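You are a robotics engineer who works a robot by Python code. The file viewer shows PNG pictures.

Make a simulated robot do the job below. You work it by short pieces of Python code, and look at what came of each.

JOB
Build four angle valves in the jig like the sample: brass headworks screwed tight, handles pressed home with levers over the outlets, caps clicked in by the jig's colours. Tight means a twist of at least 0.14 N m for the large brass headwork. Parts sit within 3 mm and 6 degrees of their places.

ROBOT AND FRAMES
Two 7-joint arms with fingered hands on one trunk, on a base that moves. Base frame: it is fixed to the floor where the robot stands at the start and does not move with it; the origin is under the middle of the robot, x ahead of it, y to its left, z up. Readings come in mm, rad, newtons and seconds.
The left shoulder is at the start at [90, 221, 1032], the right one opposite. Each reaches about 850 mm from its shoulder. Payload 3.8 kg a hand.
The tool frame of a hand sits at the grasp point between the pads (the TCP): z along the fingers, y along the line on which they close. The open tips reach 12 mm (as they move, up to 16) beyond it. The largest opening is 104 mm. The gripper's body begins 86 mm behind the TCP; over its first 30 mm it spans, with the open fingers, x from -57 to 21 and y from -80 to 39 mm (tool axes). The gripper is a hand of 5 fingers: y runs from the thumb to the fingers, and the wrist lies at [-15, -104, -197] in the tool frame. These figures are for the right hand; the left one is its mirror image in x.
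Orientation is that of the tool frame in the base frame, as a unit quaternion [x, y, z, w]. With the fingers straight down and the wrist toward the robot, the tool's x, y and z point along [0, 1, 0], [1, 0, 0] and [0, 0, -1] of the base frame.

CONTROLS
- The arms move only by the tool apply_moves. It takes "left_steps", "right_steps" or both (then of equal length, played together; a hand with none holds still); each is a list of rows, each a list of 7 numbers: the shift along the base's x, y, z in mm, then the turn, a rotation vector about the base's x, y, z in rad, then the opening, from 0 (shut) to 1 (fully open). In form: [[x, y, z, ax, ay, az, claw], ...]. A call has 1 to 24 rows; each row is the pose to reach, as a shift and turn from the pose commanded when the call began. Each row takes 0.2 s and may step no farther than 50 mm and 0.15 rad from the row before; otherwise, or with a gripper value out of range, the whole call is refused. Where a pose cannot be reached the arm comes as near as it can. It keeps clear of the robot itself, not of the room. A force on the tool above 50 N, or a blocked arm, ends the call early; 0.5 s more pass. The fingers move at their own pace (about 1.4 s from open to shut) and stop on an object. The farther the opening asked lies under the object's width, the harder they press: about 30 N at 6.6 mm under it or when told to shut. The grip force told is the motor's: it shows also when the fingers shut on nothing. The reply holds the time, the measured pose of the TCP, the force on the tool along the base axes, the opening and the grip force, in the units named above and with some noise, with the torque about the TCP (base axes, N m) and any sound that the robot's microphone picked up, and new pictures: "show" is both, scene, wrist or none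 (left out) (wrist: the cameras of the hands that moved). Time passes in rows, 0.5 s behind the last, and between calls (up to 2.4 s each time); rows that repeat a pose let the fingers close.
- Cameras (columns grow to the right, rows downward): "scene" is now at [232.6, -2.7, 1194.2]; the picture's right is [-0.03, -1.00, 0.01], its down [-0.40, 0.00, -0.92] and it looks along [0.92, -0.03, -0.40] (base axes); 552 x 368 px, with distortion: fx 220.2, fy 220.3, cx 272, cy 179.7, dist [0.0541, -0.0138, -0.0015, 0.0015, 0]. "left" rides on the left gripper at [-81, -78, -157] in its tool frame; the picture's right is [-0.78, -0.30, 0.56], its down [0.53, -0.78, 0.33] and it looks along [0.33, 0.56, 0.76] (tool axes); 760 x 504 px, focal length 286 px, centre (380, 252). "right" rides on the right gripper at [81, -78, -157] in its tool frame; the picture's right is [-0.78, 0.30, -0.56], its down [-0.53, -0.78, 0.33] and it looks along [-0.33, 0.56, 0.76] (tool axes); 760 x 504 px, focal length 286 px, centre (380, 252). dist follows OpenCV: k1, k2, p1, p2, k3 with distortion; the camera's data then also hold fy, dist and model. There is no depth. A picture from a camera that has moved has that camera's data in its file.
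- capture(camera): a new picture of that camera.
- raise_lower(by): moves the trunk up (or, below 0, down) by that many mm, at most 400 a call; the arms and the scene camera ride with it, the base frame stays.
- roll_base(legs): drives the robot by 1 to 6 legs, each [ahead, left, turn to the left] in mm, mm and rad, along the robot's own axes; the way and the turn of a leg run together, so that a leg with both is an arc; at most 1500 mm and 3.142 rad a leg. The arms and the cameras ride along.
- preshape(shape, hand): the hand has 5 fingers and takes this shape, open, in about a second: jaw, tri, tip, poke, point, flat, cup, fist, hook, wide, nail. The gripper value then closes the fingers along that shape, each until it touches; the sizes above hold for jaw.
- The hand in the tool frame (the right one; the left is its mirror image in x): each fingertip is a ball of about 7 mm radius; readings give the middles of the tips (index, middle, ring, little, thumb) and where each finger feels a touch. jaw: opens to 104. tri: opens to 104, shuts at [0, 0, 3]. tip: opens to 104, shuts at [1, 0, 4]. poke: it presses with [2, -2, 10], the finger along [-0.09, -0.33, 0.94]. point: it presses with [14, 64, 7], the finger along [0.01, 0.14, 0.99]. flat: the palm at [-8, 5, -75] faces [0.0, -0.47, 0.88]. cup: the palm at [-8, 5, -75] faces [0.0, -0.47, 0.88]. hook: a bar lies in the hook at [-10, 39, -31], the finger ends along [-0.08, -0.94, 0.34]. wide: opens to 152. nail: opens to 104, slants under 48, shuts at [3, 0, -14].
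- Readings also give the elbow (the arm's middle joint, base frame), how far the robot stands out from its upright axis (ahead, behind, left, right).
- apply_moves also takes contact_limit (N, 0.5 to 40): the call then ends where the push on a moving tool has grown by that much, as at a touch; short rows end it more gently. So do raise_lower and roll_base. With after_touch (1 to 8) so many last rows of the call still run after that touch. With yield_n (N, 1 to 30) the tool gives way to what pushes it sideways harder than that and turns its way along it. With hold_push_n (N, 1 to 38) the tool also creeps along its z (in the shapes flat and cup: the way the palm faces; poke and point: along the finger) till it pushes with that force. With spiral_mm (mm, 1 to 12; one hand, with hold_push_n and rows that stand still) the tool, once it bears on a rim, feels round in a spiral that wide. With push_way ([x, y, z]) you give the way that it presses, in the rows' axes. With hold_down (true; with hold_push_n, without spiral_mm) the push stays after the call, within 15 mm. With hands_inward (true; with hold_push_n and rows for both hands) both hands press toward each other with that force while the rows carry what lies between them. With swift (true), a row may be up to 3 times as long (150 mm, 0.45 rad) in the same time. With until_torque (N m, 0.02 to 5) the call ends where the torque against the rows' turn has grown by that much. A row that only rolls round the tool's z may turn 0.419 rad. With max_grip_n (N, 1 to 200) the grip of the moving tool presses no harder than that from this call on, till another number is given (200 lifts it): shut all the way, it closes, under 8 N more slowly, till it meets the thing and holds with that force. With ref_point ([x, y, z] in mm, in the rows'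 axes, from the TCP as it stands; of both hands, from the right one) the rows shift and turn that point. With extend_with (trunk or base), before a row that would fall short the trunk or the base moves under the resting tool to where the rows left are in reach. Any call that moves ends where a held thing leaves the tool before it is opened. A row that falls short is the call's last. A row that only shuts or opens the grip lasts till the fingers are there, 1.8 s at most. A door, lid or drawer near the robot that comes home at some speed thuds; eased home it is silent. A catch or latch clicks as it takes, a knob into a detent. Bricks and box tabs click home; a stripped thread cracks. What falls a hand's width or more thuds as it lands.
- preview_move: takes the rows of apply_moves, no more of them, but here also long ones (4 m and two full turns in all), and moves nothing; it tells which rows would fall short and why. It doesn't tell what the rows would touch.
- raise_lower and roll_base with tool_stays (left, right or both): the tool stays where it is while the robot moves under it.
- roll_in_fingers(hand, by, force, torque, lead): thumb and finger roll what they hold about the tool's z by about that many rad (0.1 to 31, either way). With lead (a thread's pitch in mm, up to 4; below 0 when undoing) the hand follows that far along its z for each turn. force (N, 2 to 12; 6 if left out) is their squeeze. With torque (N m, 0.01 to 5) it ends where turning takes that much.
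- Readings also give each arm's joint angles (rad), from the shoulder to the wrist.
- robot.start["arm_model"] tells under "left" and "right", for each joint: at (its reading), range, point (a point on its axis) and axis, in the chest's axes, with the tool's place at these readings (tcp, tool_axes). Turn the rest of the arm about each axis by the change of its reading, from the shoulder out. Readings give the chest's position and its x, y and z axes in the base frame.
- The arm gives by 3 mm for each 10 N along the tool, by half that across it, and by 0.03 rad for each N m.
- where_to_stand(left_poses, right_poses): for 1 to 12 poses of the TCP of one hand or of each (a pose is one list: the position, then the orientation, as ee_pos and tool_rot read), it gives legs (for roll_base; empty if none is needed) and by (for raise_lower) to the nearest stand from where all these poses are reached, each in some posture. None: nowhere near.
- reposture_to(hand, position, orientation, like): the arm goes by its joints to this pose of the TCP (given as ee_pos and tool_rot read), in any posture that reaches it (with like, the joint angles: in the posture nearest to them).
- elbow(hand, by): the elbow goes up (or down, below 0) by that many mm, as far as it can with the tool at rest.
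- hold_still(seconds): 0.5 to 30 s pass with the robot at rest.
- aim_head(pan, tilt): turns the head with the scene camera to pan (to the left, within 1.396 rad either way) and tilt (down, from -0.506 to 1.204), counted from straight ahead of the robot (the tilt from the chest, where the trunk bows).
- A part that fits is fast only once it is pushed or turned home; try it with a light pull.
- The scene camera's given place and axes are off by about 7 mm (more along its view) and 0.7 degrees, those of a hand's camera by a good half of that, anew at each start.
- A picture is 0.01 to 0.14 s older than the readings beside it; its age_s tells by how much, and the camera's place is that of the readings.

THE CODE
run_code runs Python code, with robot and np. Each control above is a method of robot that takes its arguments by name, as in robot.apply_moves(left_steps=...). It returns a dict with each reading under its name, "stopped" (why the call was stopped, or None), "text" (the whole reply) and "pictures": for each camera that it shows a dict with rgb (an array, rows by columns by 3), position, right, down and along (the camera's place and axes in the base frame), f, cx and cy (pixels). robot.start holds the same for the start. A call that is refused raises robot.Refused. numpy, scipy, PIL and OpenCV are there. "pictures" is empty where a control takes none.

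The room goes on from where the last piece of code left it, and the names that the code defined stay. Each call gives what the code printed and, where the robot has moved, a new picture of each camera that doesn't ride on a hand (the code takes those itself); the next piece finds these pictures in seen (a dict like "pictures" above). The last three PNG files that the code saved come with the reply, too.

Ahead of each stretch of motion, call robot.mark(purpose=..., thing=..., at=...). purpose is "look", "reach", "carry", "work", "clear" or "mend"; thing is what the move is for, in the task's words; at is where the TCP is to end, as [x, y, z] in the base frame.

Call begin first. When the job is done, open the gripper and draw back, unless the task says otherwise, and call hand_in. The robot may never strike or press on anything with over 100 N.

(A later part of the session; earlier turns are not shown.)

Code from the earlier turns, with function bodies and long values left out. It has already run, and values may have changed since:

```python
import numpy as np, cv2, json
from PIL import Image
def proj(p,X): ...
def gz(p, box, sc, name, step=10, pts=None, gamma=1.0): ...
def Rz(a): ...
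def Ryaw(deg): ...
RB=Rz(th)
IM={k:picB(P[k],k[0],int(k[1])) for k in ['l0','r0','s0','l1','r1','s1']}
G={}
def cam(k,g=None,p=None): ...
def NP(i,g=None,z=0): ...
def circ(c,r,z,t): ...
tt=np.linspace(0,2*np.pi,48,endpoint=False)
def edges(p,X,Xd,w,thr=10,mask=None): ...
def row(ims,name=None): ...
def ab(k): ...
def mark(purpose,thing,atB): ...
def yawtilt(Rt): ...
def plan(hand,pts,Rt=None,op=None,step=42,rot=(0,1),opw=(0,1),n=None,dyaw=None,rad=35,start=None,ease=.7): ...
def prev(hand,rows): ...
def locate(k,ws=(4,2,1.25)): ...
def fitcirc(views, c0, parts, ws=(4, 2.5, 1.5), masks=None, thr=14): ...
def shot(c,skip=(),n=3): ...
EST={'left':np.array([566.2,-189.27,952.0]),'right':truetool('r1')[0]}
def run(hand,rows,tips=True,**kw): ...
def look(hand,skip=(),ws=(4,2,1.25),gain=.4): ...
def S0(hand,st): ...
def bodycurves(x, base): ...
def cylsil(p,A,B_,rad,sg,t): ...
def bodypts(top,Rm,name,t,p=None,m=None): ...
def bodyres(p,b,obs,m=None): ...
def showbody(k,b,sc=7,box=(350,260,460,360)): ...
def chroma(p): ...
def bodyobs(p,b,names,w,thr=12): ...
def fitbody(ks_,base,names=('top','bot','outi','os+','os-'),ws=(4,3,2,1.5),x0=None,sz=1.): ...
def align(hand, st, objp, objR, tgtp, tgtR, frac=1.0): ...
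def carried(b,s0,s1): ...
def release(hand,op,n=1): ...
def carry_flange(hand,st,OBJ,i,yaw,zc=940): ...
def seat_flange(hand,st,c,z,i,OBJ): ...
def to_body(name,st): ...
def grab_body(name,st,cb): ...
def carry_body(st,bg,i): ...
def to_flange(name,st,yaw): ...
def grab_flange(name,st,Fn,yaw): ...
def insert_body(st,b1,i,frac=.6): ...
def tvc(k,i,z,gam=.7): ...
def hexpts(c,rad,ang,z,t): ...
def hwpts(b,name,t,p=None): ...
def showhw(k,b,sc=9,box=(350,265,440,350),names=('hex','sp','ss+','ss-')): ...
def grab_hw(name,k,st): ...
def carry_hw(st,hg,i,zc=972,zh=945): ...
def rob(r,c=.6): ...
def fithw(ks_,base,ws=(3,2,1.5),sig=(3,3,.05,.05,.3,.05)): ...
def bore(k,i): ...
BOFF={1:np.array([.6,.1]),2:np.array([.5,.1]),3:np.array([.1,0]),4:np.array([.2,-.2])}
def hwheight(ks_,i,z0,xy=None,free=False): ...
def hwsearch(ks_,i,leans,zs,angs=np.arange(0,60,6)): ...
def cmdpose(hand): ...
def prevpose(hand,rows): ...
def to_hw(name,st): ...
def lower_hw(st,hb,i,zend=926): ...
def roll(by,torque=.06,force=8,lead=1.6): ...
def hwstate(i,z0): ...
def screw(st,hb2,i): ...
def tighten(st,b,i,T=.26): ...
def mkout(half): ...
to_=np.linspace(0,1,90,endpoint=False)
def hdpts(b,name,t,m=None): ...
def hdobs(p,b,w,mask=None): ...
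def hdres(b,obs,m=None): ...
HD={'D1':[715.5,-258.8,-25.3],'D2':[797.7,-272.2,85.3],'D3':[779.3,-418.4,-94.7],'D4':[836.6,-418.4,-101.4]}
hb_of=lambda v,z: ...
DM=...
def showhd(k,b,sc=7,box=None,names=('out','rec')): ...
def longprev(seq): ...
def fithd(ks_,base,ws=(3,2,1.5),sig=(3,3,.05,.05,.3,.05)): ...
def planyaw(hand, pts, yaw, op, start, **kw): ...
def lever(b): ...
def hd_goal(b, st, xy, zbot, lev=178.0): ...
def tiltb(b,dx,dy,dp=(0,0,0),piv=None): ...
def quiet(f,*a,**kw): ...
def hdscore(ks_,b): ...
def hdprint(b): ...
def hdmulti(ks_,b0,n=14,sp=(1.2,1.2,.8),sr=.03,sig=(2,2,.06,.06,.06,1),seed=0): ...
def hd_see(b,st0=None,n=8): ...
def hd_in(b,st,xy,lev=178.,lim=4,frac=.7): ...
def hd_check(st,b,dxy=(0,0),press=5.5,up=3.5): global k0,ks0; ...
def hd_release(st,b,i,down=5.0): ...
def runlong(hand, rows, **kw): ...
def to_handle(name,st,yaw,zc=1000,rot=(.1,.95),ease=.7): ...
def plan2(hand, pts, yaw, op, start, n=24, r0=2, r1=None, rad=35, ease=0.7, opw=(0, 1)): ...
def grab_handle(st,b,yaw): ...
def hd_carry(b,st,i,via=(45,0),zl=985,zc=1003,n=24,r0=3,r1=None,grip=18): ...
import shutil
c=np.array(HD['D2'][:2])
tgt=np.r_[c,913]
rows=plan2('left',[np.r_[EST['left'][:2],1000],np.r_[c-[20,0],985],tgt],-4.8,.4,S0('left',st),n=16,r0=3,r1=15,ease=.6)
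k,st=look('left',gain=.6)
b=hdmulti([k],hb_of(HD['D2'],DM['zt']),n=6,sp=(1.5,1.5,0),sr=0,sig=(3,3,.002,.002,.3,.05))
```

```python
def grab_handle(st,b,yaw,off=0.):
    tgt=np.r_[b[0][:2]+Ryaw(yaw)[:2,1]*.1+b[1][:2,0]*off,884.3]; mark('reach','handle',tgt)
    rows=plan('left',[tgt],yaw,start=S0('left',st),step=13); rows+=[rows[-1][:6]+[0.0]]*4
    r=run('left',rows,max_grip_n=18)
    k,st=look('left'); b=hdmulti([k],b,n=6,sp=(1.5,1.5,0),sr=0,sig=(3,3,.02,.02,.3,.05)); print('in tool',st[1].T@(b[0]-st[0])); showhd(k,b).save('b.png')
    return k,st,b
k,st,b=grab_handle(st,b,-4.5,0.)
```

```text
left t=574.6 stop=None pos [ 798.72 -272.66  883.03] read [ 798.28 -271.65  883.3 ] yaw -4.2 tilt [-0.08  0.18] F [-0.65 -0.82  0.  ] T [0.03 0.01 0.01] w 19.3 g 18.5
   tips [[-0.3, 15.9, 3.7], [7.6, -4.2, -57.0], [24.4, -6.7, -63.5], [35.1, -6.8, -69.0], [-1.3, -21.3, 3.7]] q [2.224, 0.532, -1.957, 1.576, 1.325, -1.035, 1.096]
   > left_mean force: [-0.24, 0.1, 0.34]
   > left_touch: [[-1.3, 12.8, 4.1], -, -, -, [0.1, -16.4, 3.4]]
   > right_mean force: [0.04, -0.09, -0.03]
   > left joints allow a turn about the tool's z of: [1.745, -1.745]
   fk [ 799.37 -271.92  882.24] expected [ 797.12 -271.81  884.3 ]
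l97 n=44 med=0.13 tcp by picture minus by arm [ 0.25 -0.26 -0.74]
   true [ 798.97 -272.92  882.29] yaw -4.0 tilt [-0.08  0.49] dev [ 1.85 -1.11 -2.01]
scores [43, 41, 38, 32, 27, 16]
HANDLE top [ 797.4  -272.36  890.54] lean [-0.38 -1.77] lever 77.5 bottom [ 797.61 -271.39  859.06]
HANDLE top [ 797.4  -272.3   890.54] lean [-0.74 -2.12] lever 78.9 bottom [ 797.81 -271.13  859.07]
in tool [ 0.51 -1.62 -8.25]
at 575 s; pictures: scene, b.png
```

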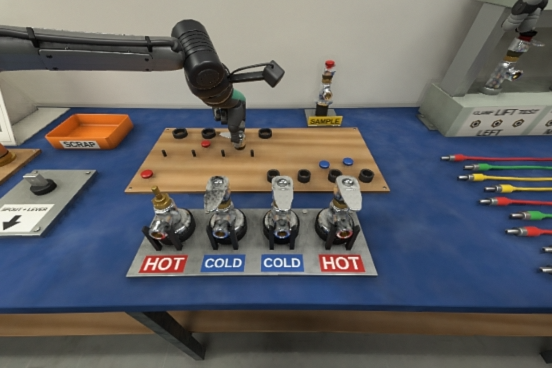

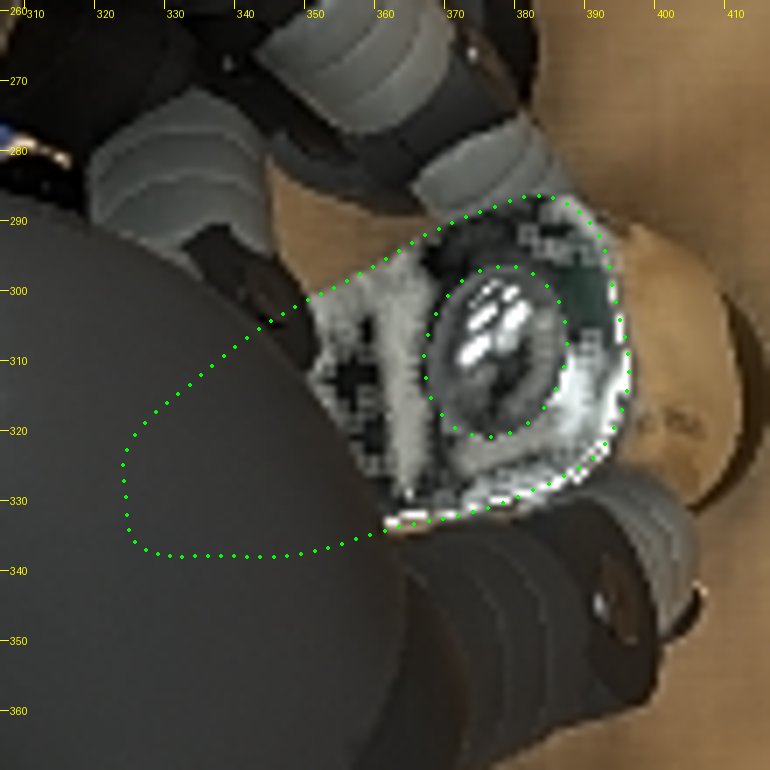

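```python
ks=shot('scene'); locate(ks); kr=shot('right'); locate(kr)
b=hdmulti([k,ks,kr],b,n=8,sp=(1,1,0),sr=.05,sig=(3,3,.02,.02,.3,.3))
row([showhd(ks,b,10,names=('out','bot')),showhd(kr,b,7,names=('out','bot'))],'a.png')
pg,Rg=hd_goal(b,st,NP(1)[:2]+BOFF[1],964.5); yw=yawtilt(Rg)[0]; print(pg,yw)
rows=plan2('left',[np.r_[EST['left'][:2],985],np.r_[pg[:2]+[45,-5],1003],pg],yw,0.,S0('left',st),n=19,r0=3,r1=18,rad=45,ease=.5)
rows2=rows+[list(np.array(rows[-1])+[0,0,-35,0,0,0,0])]
print(prev('left',rows2))
```

```text
s49 n=462 med=0.10
r7 n=260 med=0.10 tcp by picture minus by arm [ 0.09  0.58 -0.01]
scores [106, 106, 101, 101, 100, 100]
HANDLE top [ 797.48 -272.28  890.15] lean [-0.59  0.24] lever 77.6 bottom [ 797.8  -272.41  858.65]
HANDLE top [ 797.48 -272.26  890.12] lean [-0.79  0.42] lever 77.3 bottom [ 797.91 -272.49  858.62]
[ 571.15 -190.3   988.12] 96.45410385262078
preview: 20 every row is in reach
left fingertips at the last pose, as now bent (base frame): [[594.0, 51.0, 949.0], [596.0, 30.0, 1010.0], [583.0, 19.0, 1016.0], [573.0, 14.0, 1021.0], [612.0, 19.0, 949.0]]
every row is in reach
left fingertips at the last pose, as now bent (base frame): [[594.0, 51.0, 949.0], [596.0, 30.0, 1010.0], [583.0, 19.0, 1016.0], [573.0, 14.0, 1021.0], [612.0, 19.0, 949.0]]
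at 575 s; pictures: scene, a.png
```

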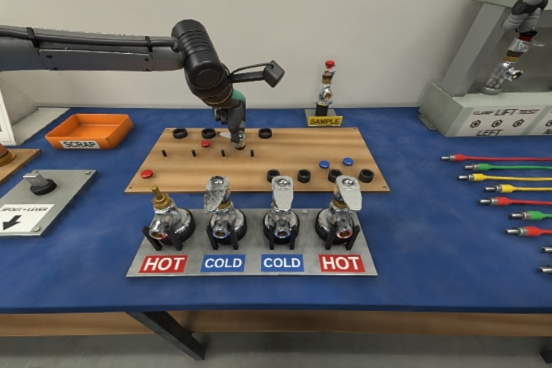

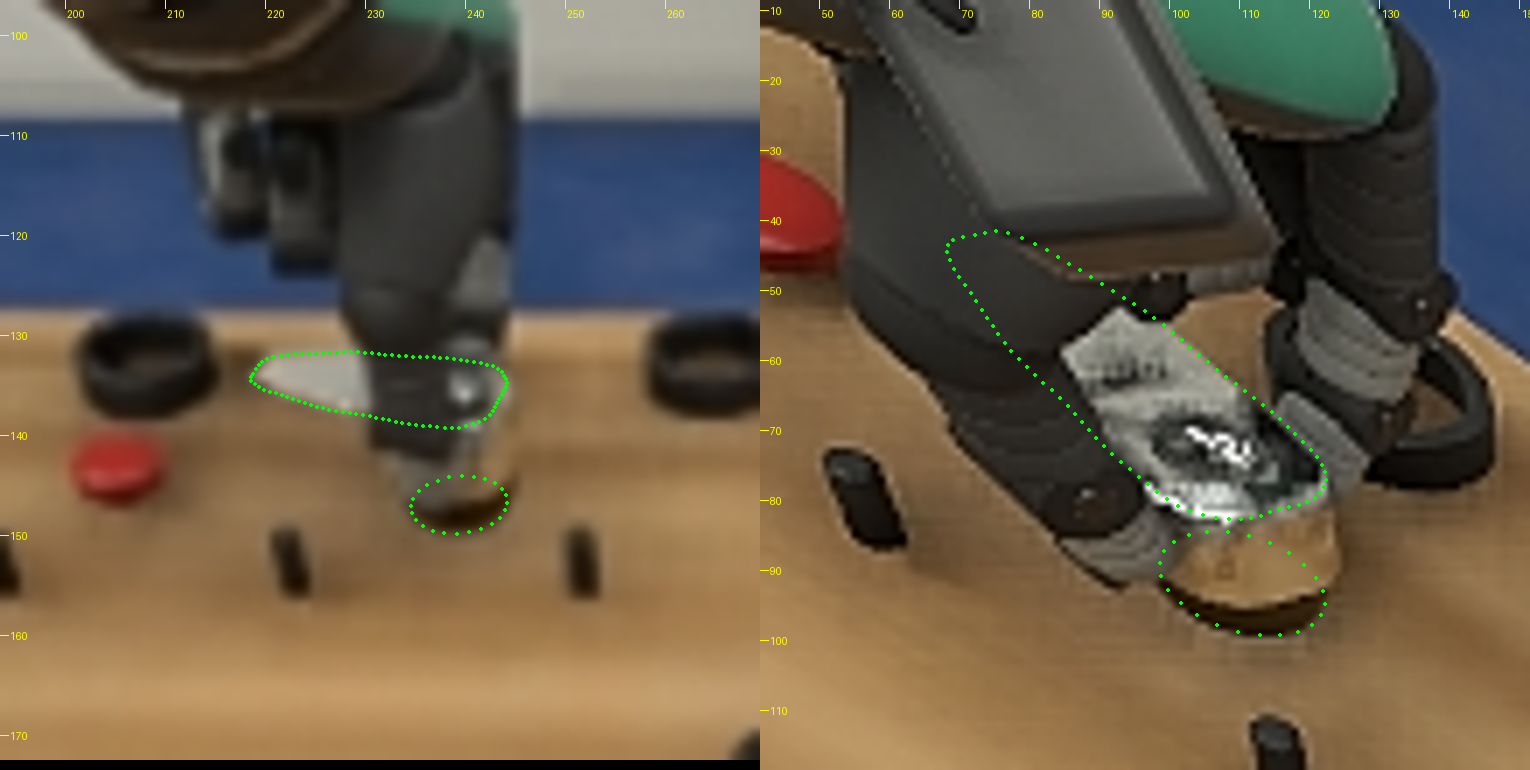

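```python
b=(b[0],Rz(np.radians(lever(b))))
k,ks,st,b,h=hd_carry(b,st,1,via=(45,-5),n=19,r1=18)
Image.fromarray(IM[k]['rgb']).save('c.png')
```

```text
preview: 19 every row is in reach
left fingertips at the last pose, as now bent (base frame): [[594.0, 51.0, 984.0], [596.0, 30.0, 1045.0], [583.0, 20.0, 1051.0], [573.0, 14.0, 1056.0], [612.0, 19.0, 984.0]]
left t=578.8 stop=None pos [ 570.89 -189.71  985.38] read [ 571.19 -189.09  986.  ] yaw 96.0 tilt [0.08 0.25] F [ 0.11  0.28 -1.2 ] T [0.   0.01 0.02] w 19.3 g 17.7
   tips [[-1.3, 15.5, 4.4], [8.4, -2.9, -57.9], [25.3, -4.7, -64.8], [37.1, -5.0, -69.0], [1.0, -21.1, 3.0]] q [2.759, 0.483, -2.103, 1.943, 2.108, -1.939, 2.813]
   > left_touch: [[-1.3, 12.1, 3.5], -, -, -, [1.3, -15.9, 3.4]]
   > left joints allow a turn about the tool's z of: [5.585, -0.524]
   fk [ 569.59 -189.58  986.75] expected [ 571.17 -190.21  988.14]
l98 n=109 med=0.07 tcp by picture minus by arm [ 0.52 -0.38  1.37]
   true [ 571.42 -190.09  986.75] yaw 96.0 tilt [0.25 0.28] dev [ 0.25  0.12 -1.39]
s50 n=440 med=0.13
scores [87, 87, 87, 87, 87, 87]
HANDLE top [ 570.25 -191.94  994.71] lean [1.32 0.02] lever 179.0 bottom [ 569.53 -191.94  963.22]
HANDLE top [ 570.28 -191.93  994.72] lean [ 1.78 -0.08] lever 179.5 bottom [ 569.3  -191.89  963.24]
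in tool [ 1.31 -1.68 -7.97]
headwork [ 570.28 -191.7   923.71] lean [0.1  0.07] turn 21.3 thread end [ 570.26 -191.71  912.71] med 0.41
  gap -0.67
off [0.07 0.2 ]
at 579 s; pictures: scene, a.png, b.png, c.png
```

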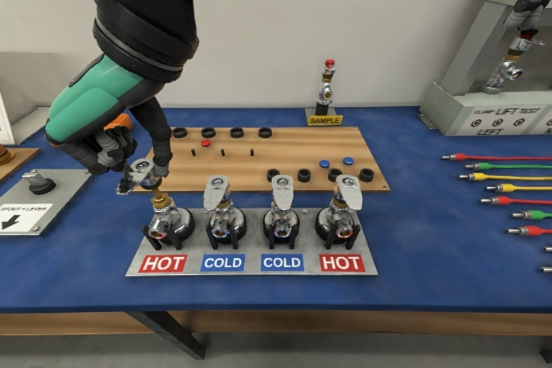

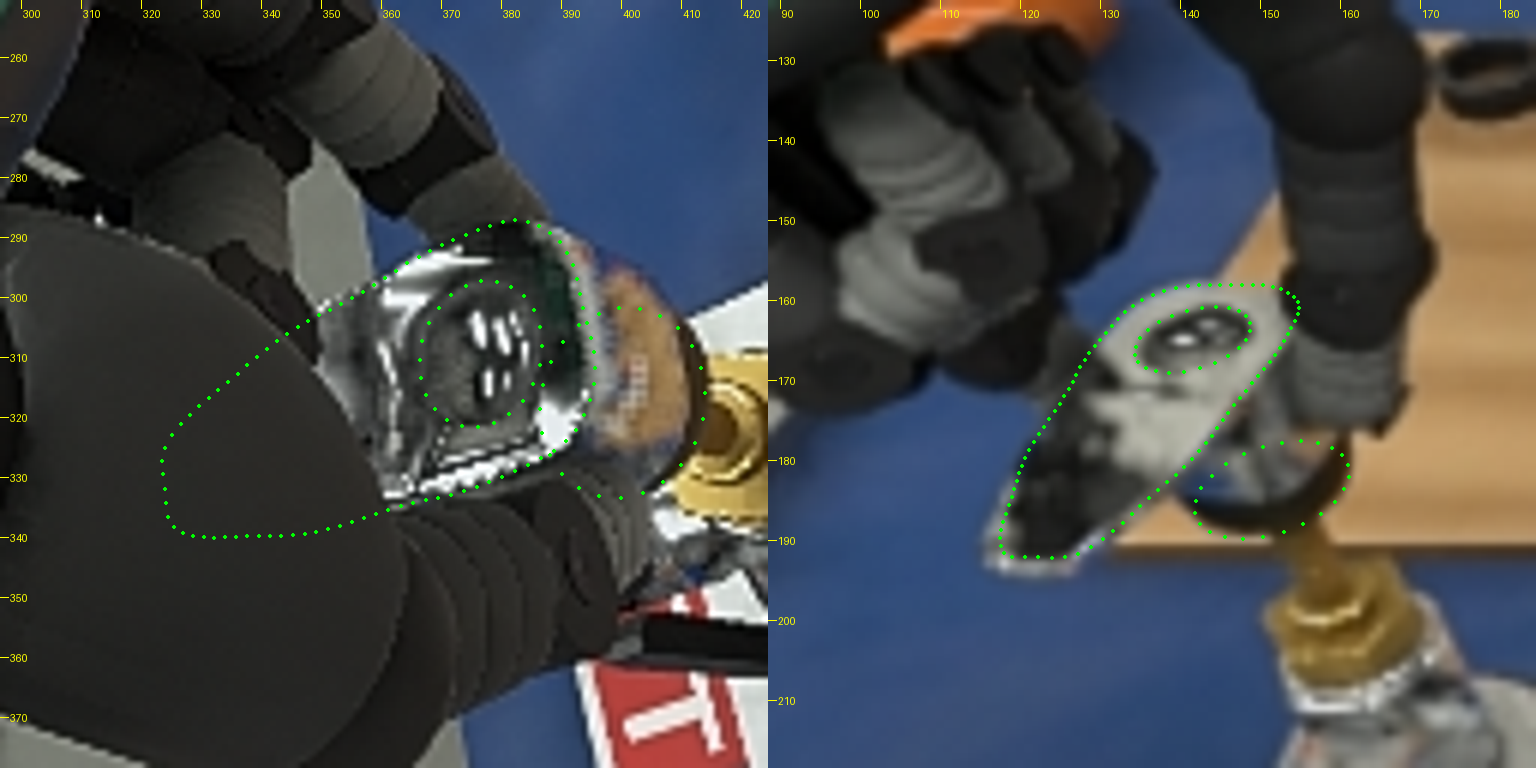

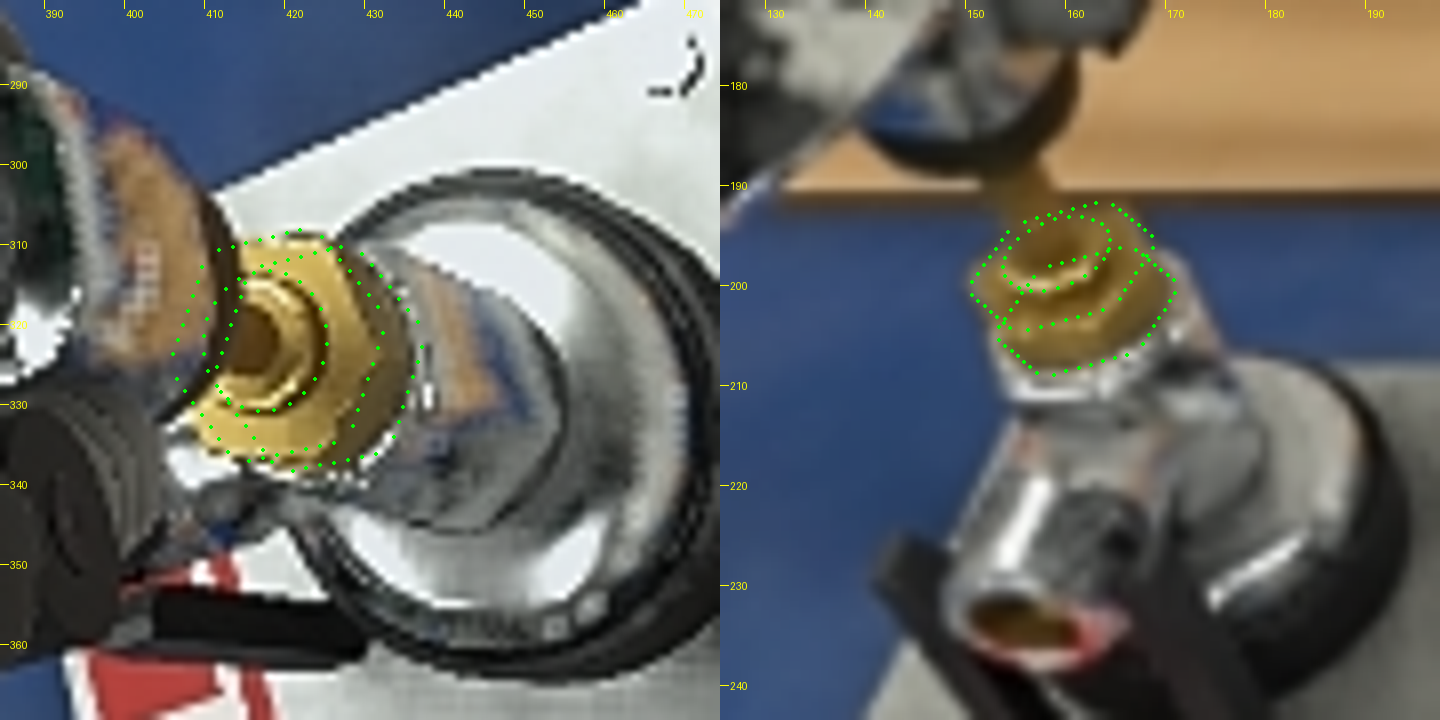

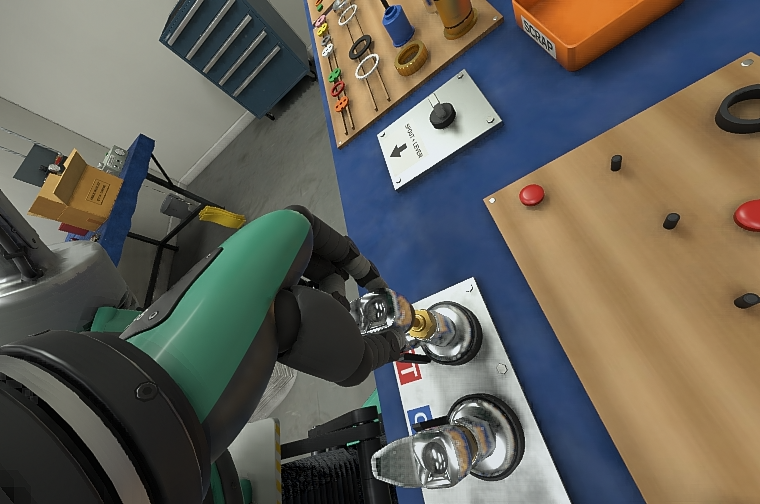

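```python
hdobs0=hdobs
def hdobs(p,b,w,mask=None):
    out=hdobs0(p,b,w,mask); n='bot'; t=tt
    X=hdpts(b,n,t); nn=np.cross(hdpts(b,n,t+1e-3)-X,b[1][:,2]); nn/=np.linalg.norm(nn,axis=1)[:,None]; d=p['position']-X; d/=np.linalg.norm(d,axis=1)[:,None]
    t=t[(d*nn).sum(1)>.15]
    poly=proj(p,hdpts(b,'out',to_)).astype(np.float32)
    t=np.array([x for x in t if cv2.pointPolygonTest(poly,tuple(map(float,proj(p,hdpts(b,n,np.array([x])))[0])),True)<-1.5])
    if len(t):
        uv,nn,ok=edges(p,hdpts(b,n,t),hdpts(b,n,t+1e-3),w,16,mask=mask)
        if ok.any(): out.append((p,n,t[ok],uv[ok],nn[ok]))
    return out
b2=hdmulti([k,ks],tiltb(b,0,-.05),n=12,sr=.03)
row([showhd(k,b2,6,names=('out','rec','bot')),showhd(ks,b2,8,names=('out','rec','bot'))],'a.png')
```

```text
scores [112, 112, 112, 111, 111, 111]
HANDLE top [ 570.23 -191.86  994.58] lean [-0.55  0.26] lever 176.8 bottom [ 570.53 -192.    963.08]
HANDLE top [ 570.23 -191.85  994.57] lean [-0.53  0.28] lever 176.7 bottom [ 570.52 -192.01  963.07]
at 579 s; pictures: a.png
```

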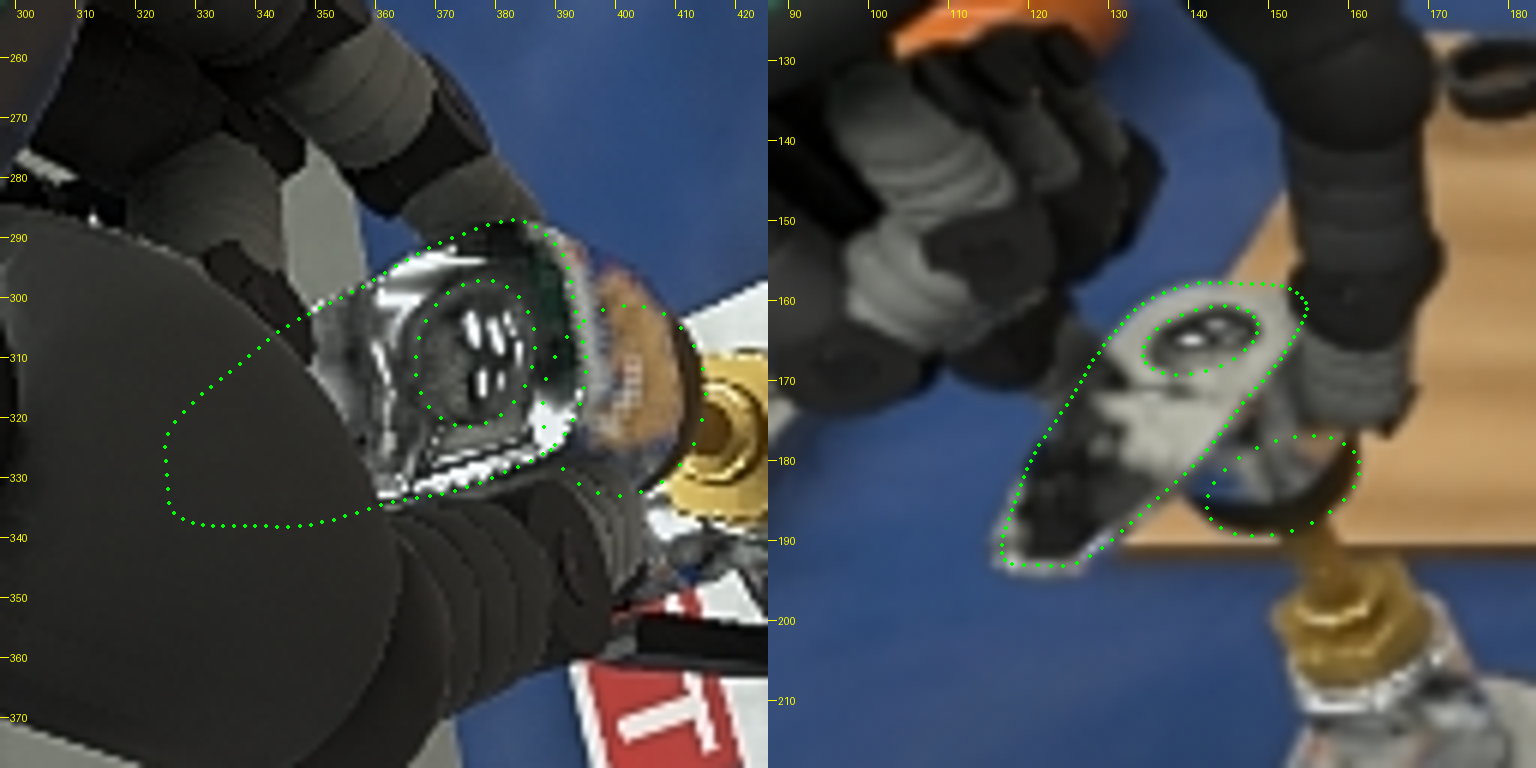

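```python
k,ks,st,b=hd_in(b2,st,np.array([570.3,-191.7]))
```

```text
shift [-0.11  0.25 -1.5 ] turn [0.18 0.39 1.23]
left t=581.4 stop=stopped in row 9 (left hand): the force on the tool changed by as much as was asked; the commanded pose now lies on the row's line, as far along as the tool got pos [ 571.62 -190.17  958.52] read [ 571.62 -189.37  959.1 ] yaw 97.3 tilt [-0.07  0.35] F [-0.47 -0.89 -2.9 ] T [0.01 0.01 0.02] w 18.9 g 26.2
   > left_touch: [[-1.6, 12.8, 3.6], -, -, -, [-0.1, -15.6, 3.3]]
   > left joints allow a turn about the tool's z of: [5.76, -0.524]
   > heard: snap
   > stopped in row 9 (left hand): the force on the tool changed by as much as was asked; the commanded pose now lies on the row's line, as far along as the tool got
   fk [ 571.08 -188.71  958.4 ] expected [ 571.2  -189.89  958.45]
l99 n=87 med=0.08 tcp by picture minus by arm [0.59 0.17 0.15]
   true [ 572.21 -190.    958.67] yaw 97.3 tilt [0.01 0.3 ] dev [ 1.01 -0.11  0.23]
s51 n=437 med=0.12
scores [107, 107, 107, 106, 102, 84]
HANDLE top [ 572.14 -191.51  966.65] lean [ 1.32 -0.06] lever 181.9 bottom [ 571.41 -191.48  935.16]
HANDLE top [ 572.13 -191.52  966.68] lean [1.38 0.33] lever 181.8 bottom [ 571.37 -191.7   935.19]
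in tool [ 0.26 -1.45 -7.99]
at 581 s; pictures: scene, a.png
```

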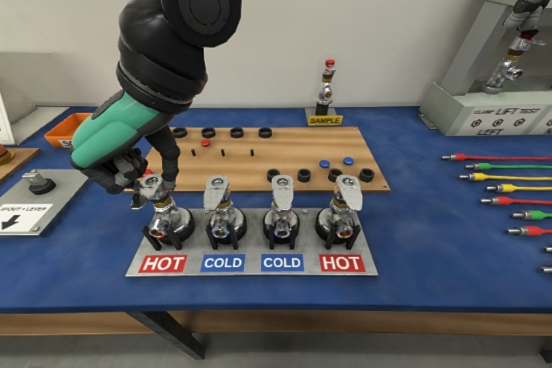

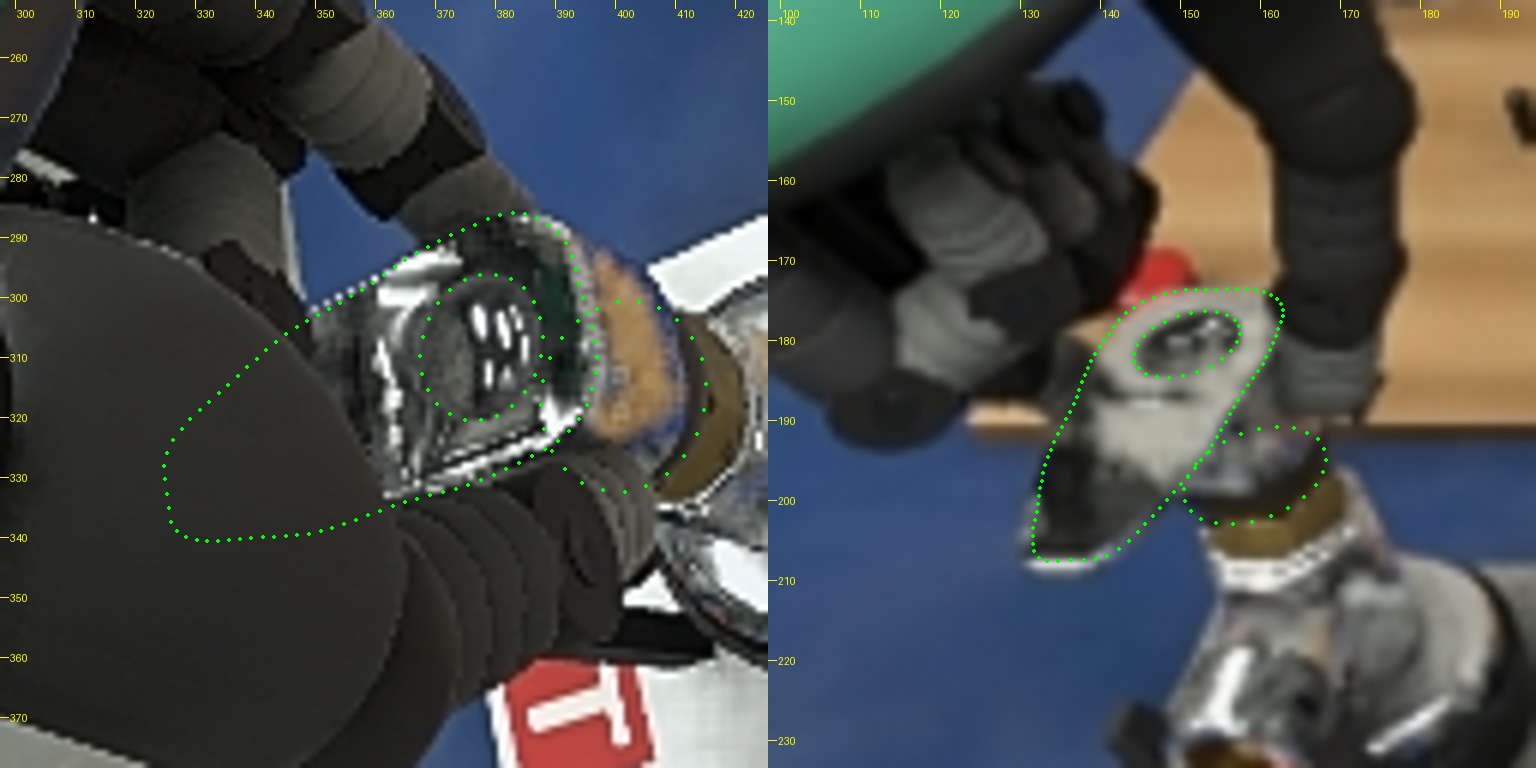

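```python
k,ks,st,b=hd_check(st,b,(-1.2,-.1),press=6.5,up=1.8)
```

```text
left t=583.2 stop=None pos [ 570.42 -189.62  960.73] read [ 569.8  -190.15  960.  ] yaw 97.4 tilt [-0.04  0.39] F [ 0.13  0.59 -2.5 ] T [0.04 0.02 0.02] w 18.7 g 25.8
   > left_mean force: [-0.12, -0.19, -3.29]
   > left_touch: [[-1.3, 13.2, 4.0], -, -, -, [0.7, -16.3, 2.7]]
   > right_mean force: [-0.13, -0.09, -0.3]
   > left joints allow a turn about the tool's z of: [5.76, -0.524]
   fk [ 570.11 -188.79  960.58] expected [ 570.41 -190.03  960.34]
l100 n=77 med=0.06 tcp by picture minus by arm [ 0.98 -0.87  0.45]
   true [ 571.4  -190.48  961.18] yaw 97.4 tilt [-0.08  0.26] dev [ 1.   -0.45  0.84]
s52 n=439 med=0.13
scores [111, 111, 101, 75]
HANDLE top [ 570.86 -191.61  968.4 ] lean [0.37 0.38] lever 181.7 bottom [ 570.66 -191.82  936.9 ]
HANDLE top [ 570.85 -191.64  968.41] lean [0.34 0.3 ] lever 181.7 bottom [ 570.66 -191.81  936.91]
in tool [ 0.69 -1.02 -7.22]
at 583 s; pictures: scene, a.png, b.png
```

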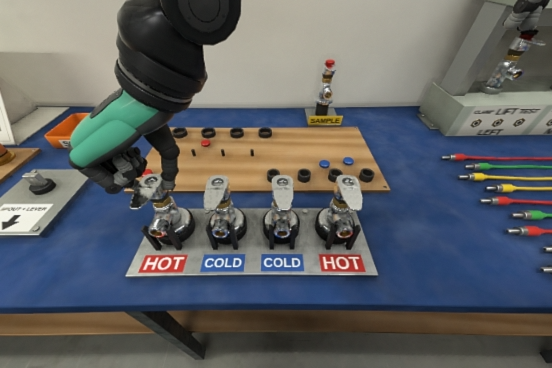

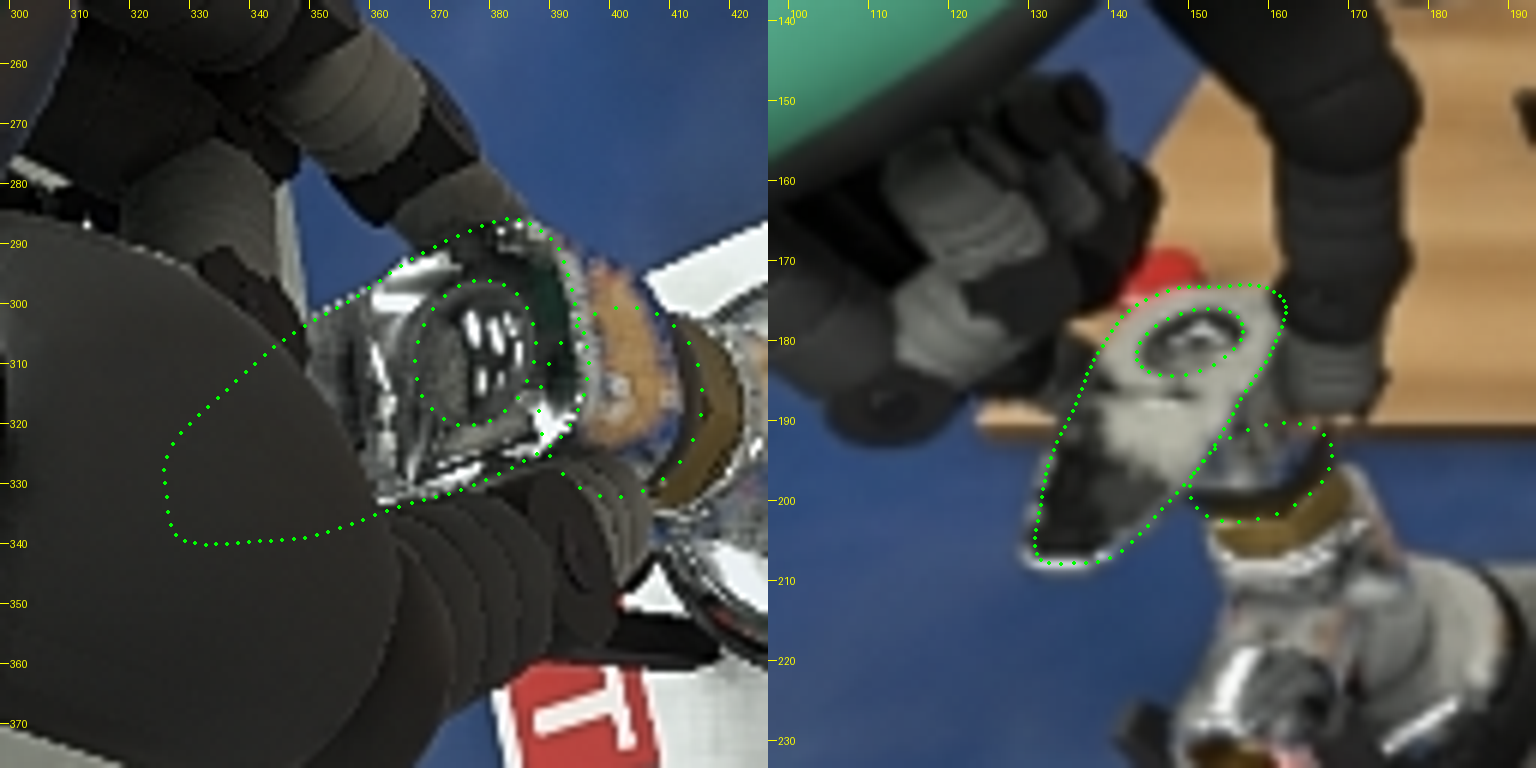

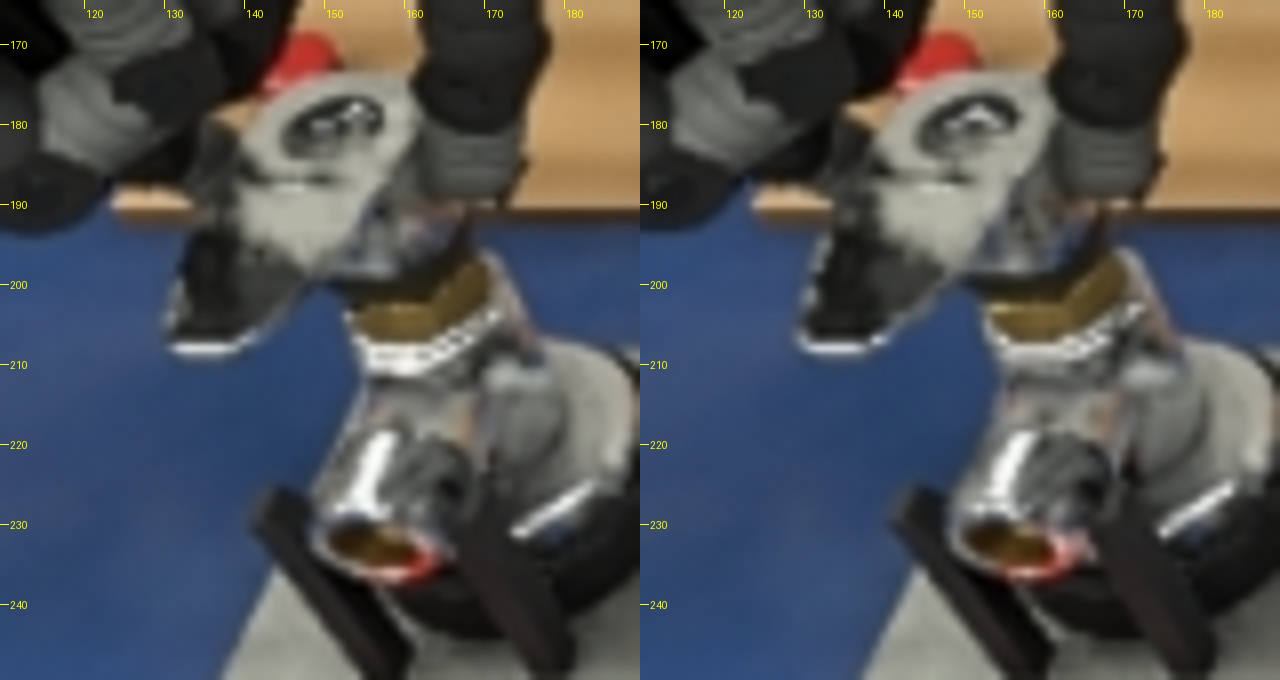

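```python
r=hd_release(st,b,1,down=4.2)
k,ks,st,b=hd_see((b[0]+[-.3,0,-2.8],b[1]),n=6)
print({n:ab(n) for n in ('C1','C2','C3','C4')}, G['rc'],G['zc1'], [ (n,round(v,2)) for n,v in G.items() if n[:2] in('zc','rc')])
tgt=np.r_[ab('C1'),893]
rows=plan('left',[np.r_[EST['left'][:2],998],np.r_[tgt[:2]-[14,10],975],tgt],90,.33,start=S0('left',st),step=36,rot=(.2,.9),opw=(.3,.8))
prev('left',rows+[list(np.array(rows[-1])+[0,0,-24,0,0,0,0])])
```

```text
recentre [-0.28 -0.19]
left t=585.3 stop=None pos [ 569.8  -189.62  956.16] read [ 569.66 -190.74  956.  ] yaw 97.3 tilt [-0.12  0.31] F [-0.33 -0.3  -0.2 ] T [ 0.02  0.03 -0.02] w 40.6 g 0.0
   > left_mean force: [0.15, -0.19, 0.24]
   > right_mean force: [-0.2, 0.2, -0.02]
   > left joints allow a turn about the tool's z of: [5.76, -0.524]
   fk [ 569.14 -189.3   956.92] expected [ 570.52 -190.4   956.47]
l101 n=82 med=0.05 tcp by picture minus by arm [ 0.51 -1.01  0.61]
   true [ 570.31 -190.63  956.77] yaw 97.3 tilt [0.04 0.36] dev [-0.21 -0.23  0.3 ]
s53 n=437 med=0.13
scores [99, 98, 92, 91, 90, 80]
HANDLE top [ 570.35 -192.46  966.23] lean [ 0.28 -0.39] lever 180.6 bottom [ 570.19 -192.24  934.73]
HANDLE top [ 570.32 -192.58  966.2 ] lean [ 0.34 -0.34] lever 180.4 bottom [ 570.14 -192.39  934.7 ]
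in tool [ 0.18 -1.76 -9.47]
{'C1': array([696.95, -95.39]), 'C2': array([ 803.3 , -191.45]), 'C3': array([ 724.6 , -461.31]), 'C4': array([ 733.47, -513.95])} 10.879725607072867 867.8352410853952 [('rc', np.float64(10.88)), ('zc1', np.float64(867.84)), ('zc0', np.float64(867.61))]
preview: 11 every row is in reach
left fingertips at the last pose, as now bent (base frame): [[671.0, 198.0, 865.0], [676.0, 165.0, 917.0], [661.0, 156.0, 925.0], [652.0, 151.0, 932.0], [693.0, 145.0, 866.0]]
at 585 s; pictures: scene, a.png
```

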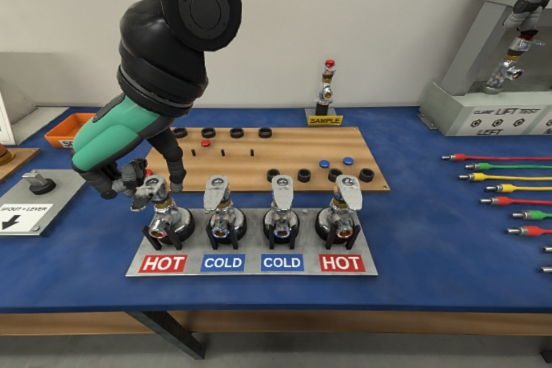

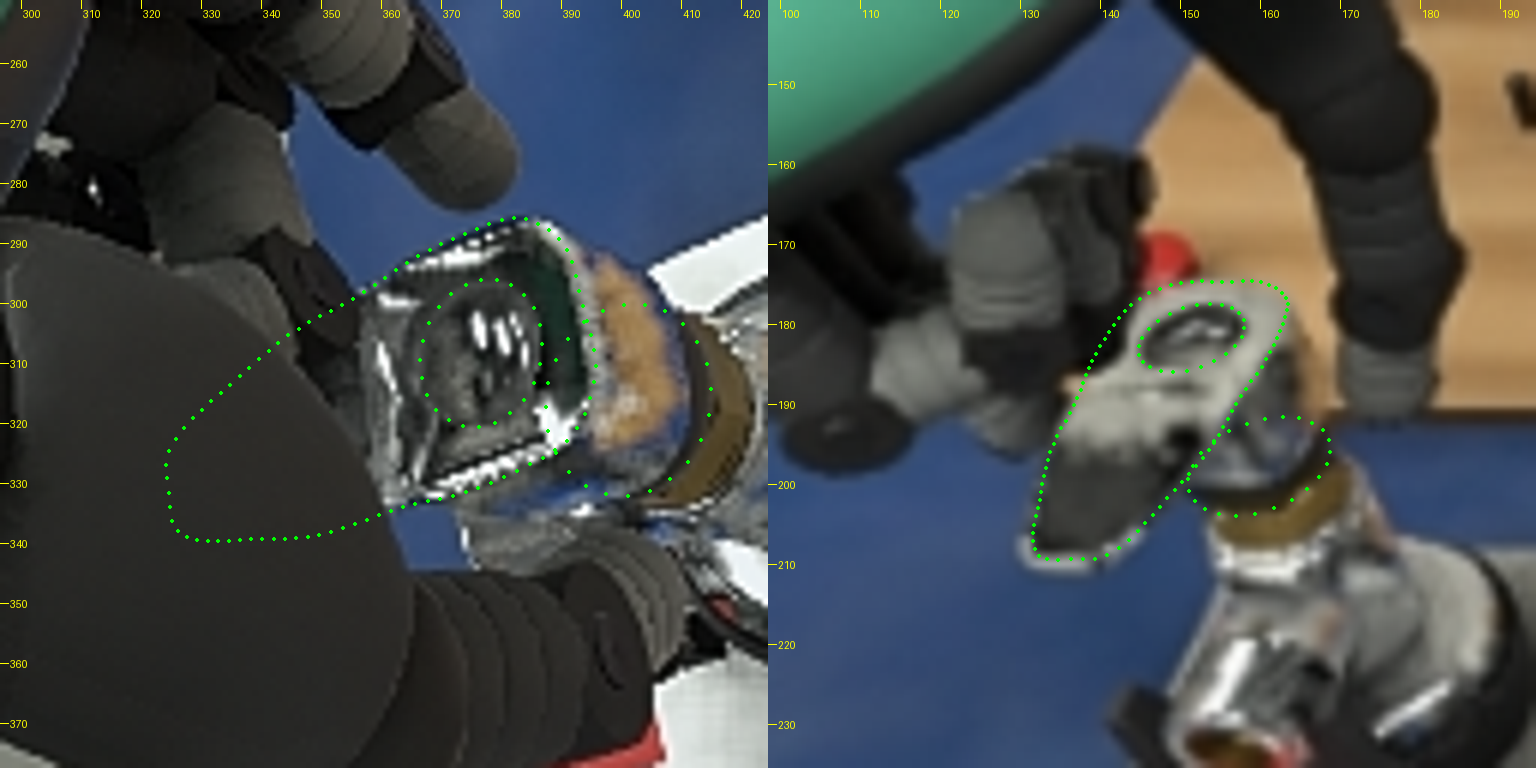

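```python
print(np.round([np.r_[RB.T@np.array(x[:3])+EST['left'],np.degrees(x[5])] for x in rows],0))
mark('reach','red cap',tgt)
r=run('left',rows)
k,st=look('left',gain=.6); ks=shot('scene'); locate(ks)
c=fitcirc([cam(k)],ab('C1'),[(G['rc'],G['zc1']-1.5,'far')])
u=proj(cam(k),np.r_[c,866])[0].astype(int)
t=np.linspace(0,2*np.pi,40)
row([gz(cam(k),(u[0]-35,u[1]-35,u[0]+35,u[1]+35),11,None),gz(cam(k),(u[0]-35,u[1]-35,u[0]+35,u[1]+35),11,None,pts=np.r_[proj(cam(k),circ(c,G['rc'],866.3,t)),proj(cam(k),circ(c,7.5,859,t))],gamma=.7)],'a.png')
Image.fromarray(IM[k]['rgb']).save('b.png')
```

```text
[[ 570. -190.  969.    0.]
 [ 574. -188.  988.    0.]
 [ 594. -172.  993.   -1.]
 [ 619. -154.  988.   -2.]
 [ 645. -134.  983.   -3.]
 [ 670. -115.  974.   -4.]
 [ 686. -103.  951.   -6.]
 [ 691.  -99.  925.   -7.]
 [ 695.  -97.  905.   -7.]
 [ 697.  -95.  893.   -7.]]
left t=587.9 stop=None pos [696.36 -95.69 893.95] read [695.51 -95.94 892.6 ] yaw 90.2 tilt [-0.32 -0.08] F [-0.39 -0.17 -0.1 ] T [-0.01  0.01  0.01] w 33.6 g 0.1
   tips [[-0.1, 25.4, 4.6], [8.4, -3.4, -48.2], [24.8, -6.6, -54.8], [36.4, -8.5, -61.9], [-0.3, -25.0, 2.6]] q [2.503, 0.581, -2.283, 1.691, 1.681, -1.74, 2.44]
   > left joints allow a turn about the tool's z of: [5.061, -0.873]
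   fk [695.36 -94.35 893.41] expected [696.95 -95.39 893.  ]
l102 n=99 med=0.09 tcp by picture minus by arm [ 0.26  0.05 -1.21]
   true [696.62 -95.64 892.75] yaw 90.1 tilt [-0.37 -0.  ] dev [-0.34 -0.25 -0.25]
s54 n=471 med=0.11
fit [696.48 -94.76] n 29 med 0.06
at 588 s; pictures: scene, a.png, b.png
```

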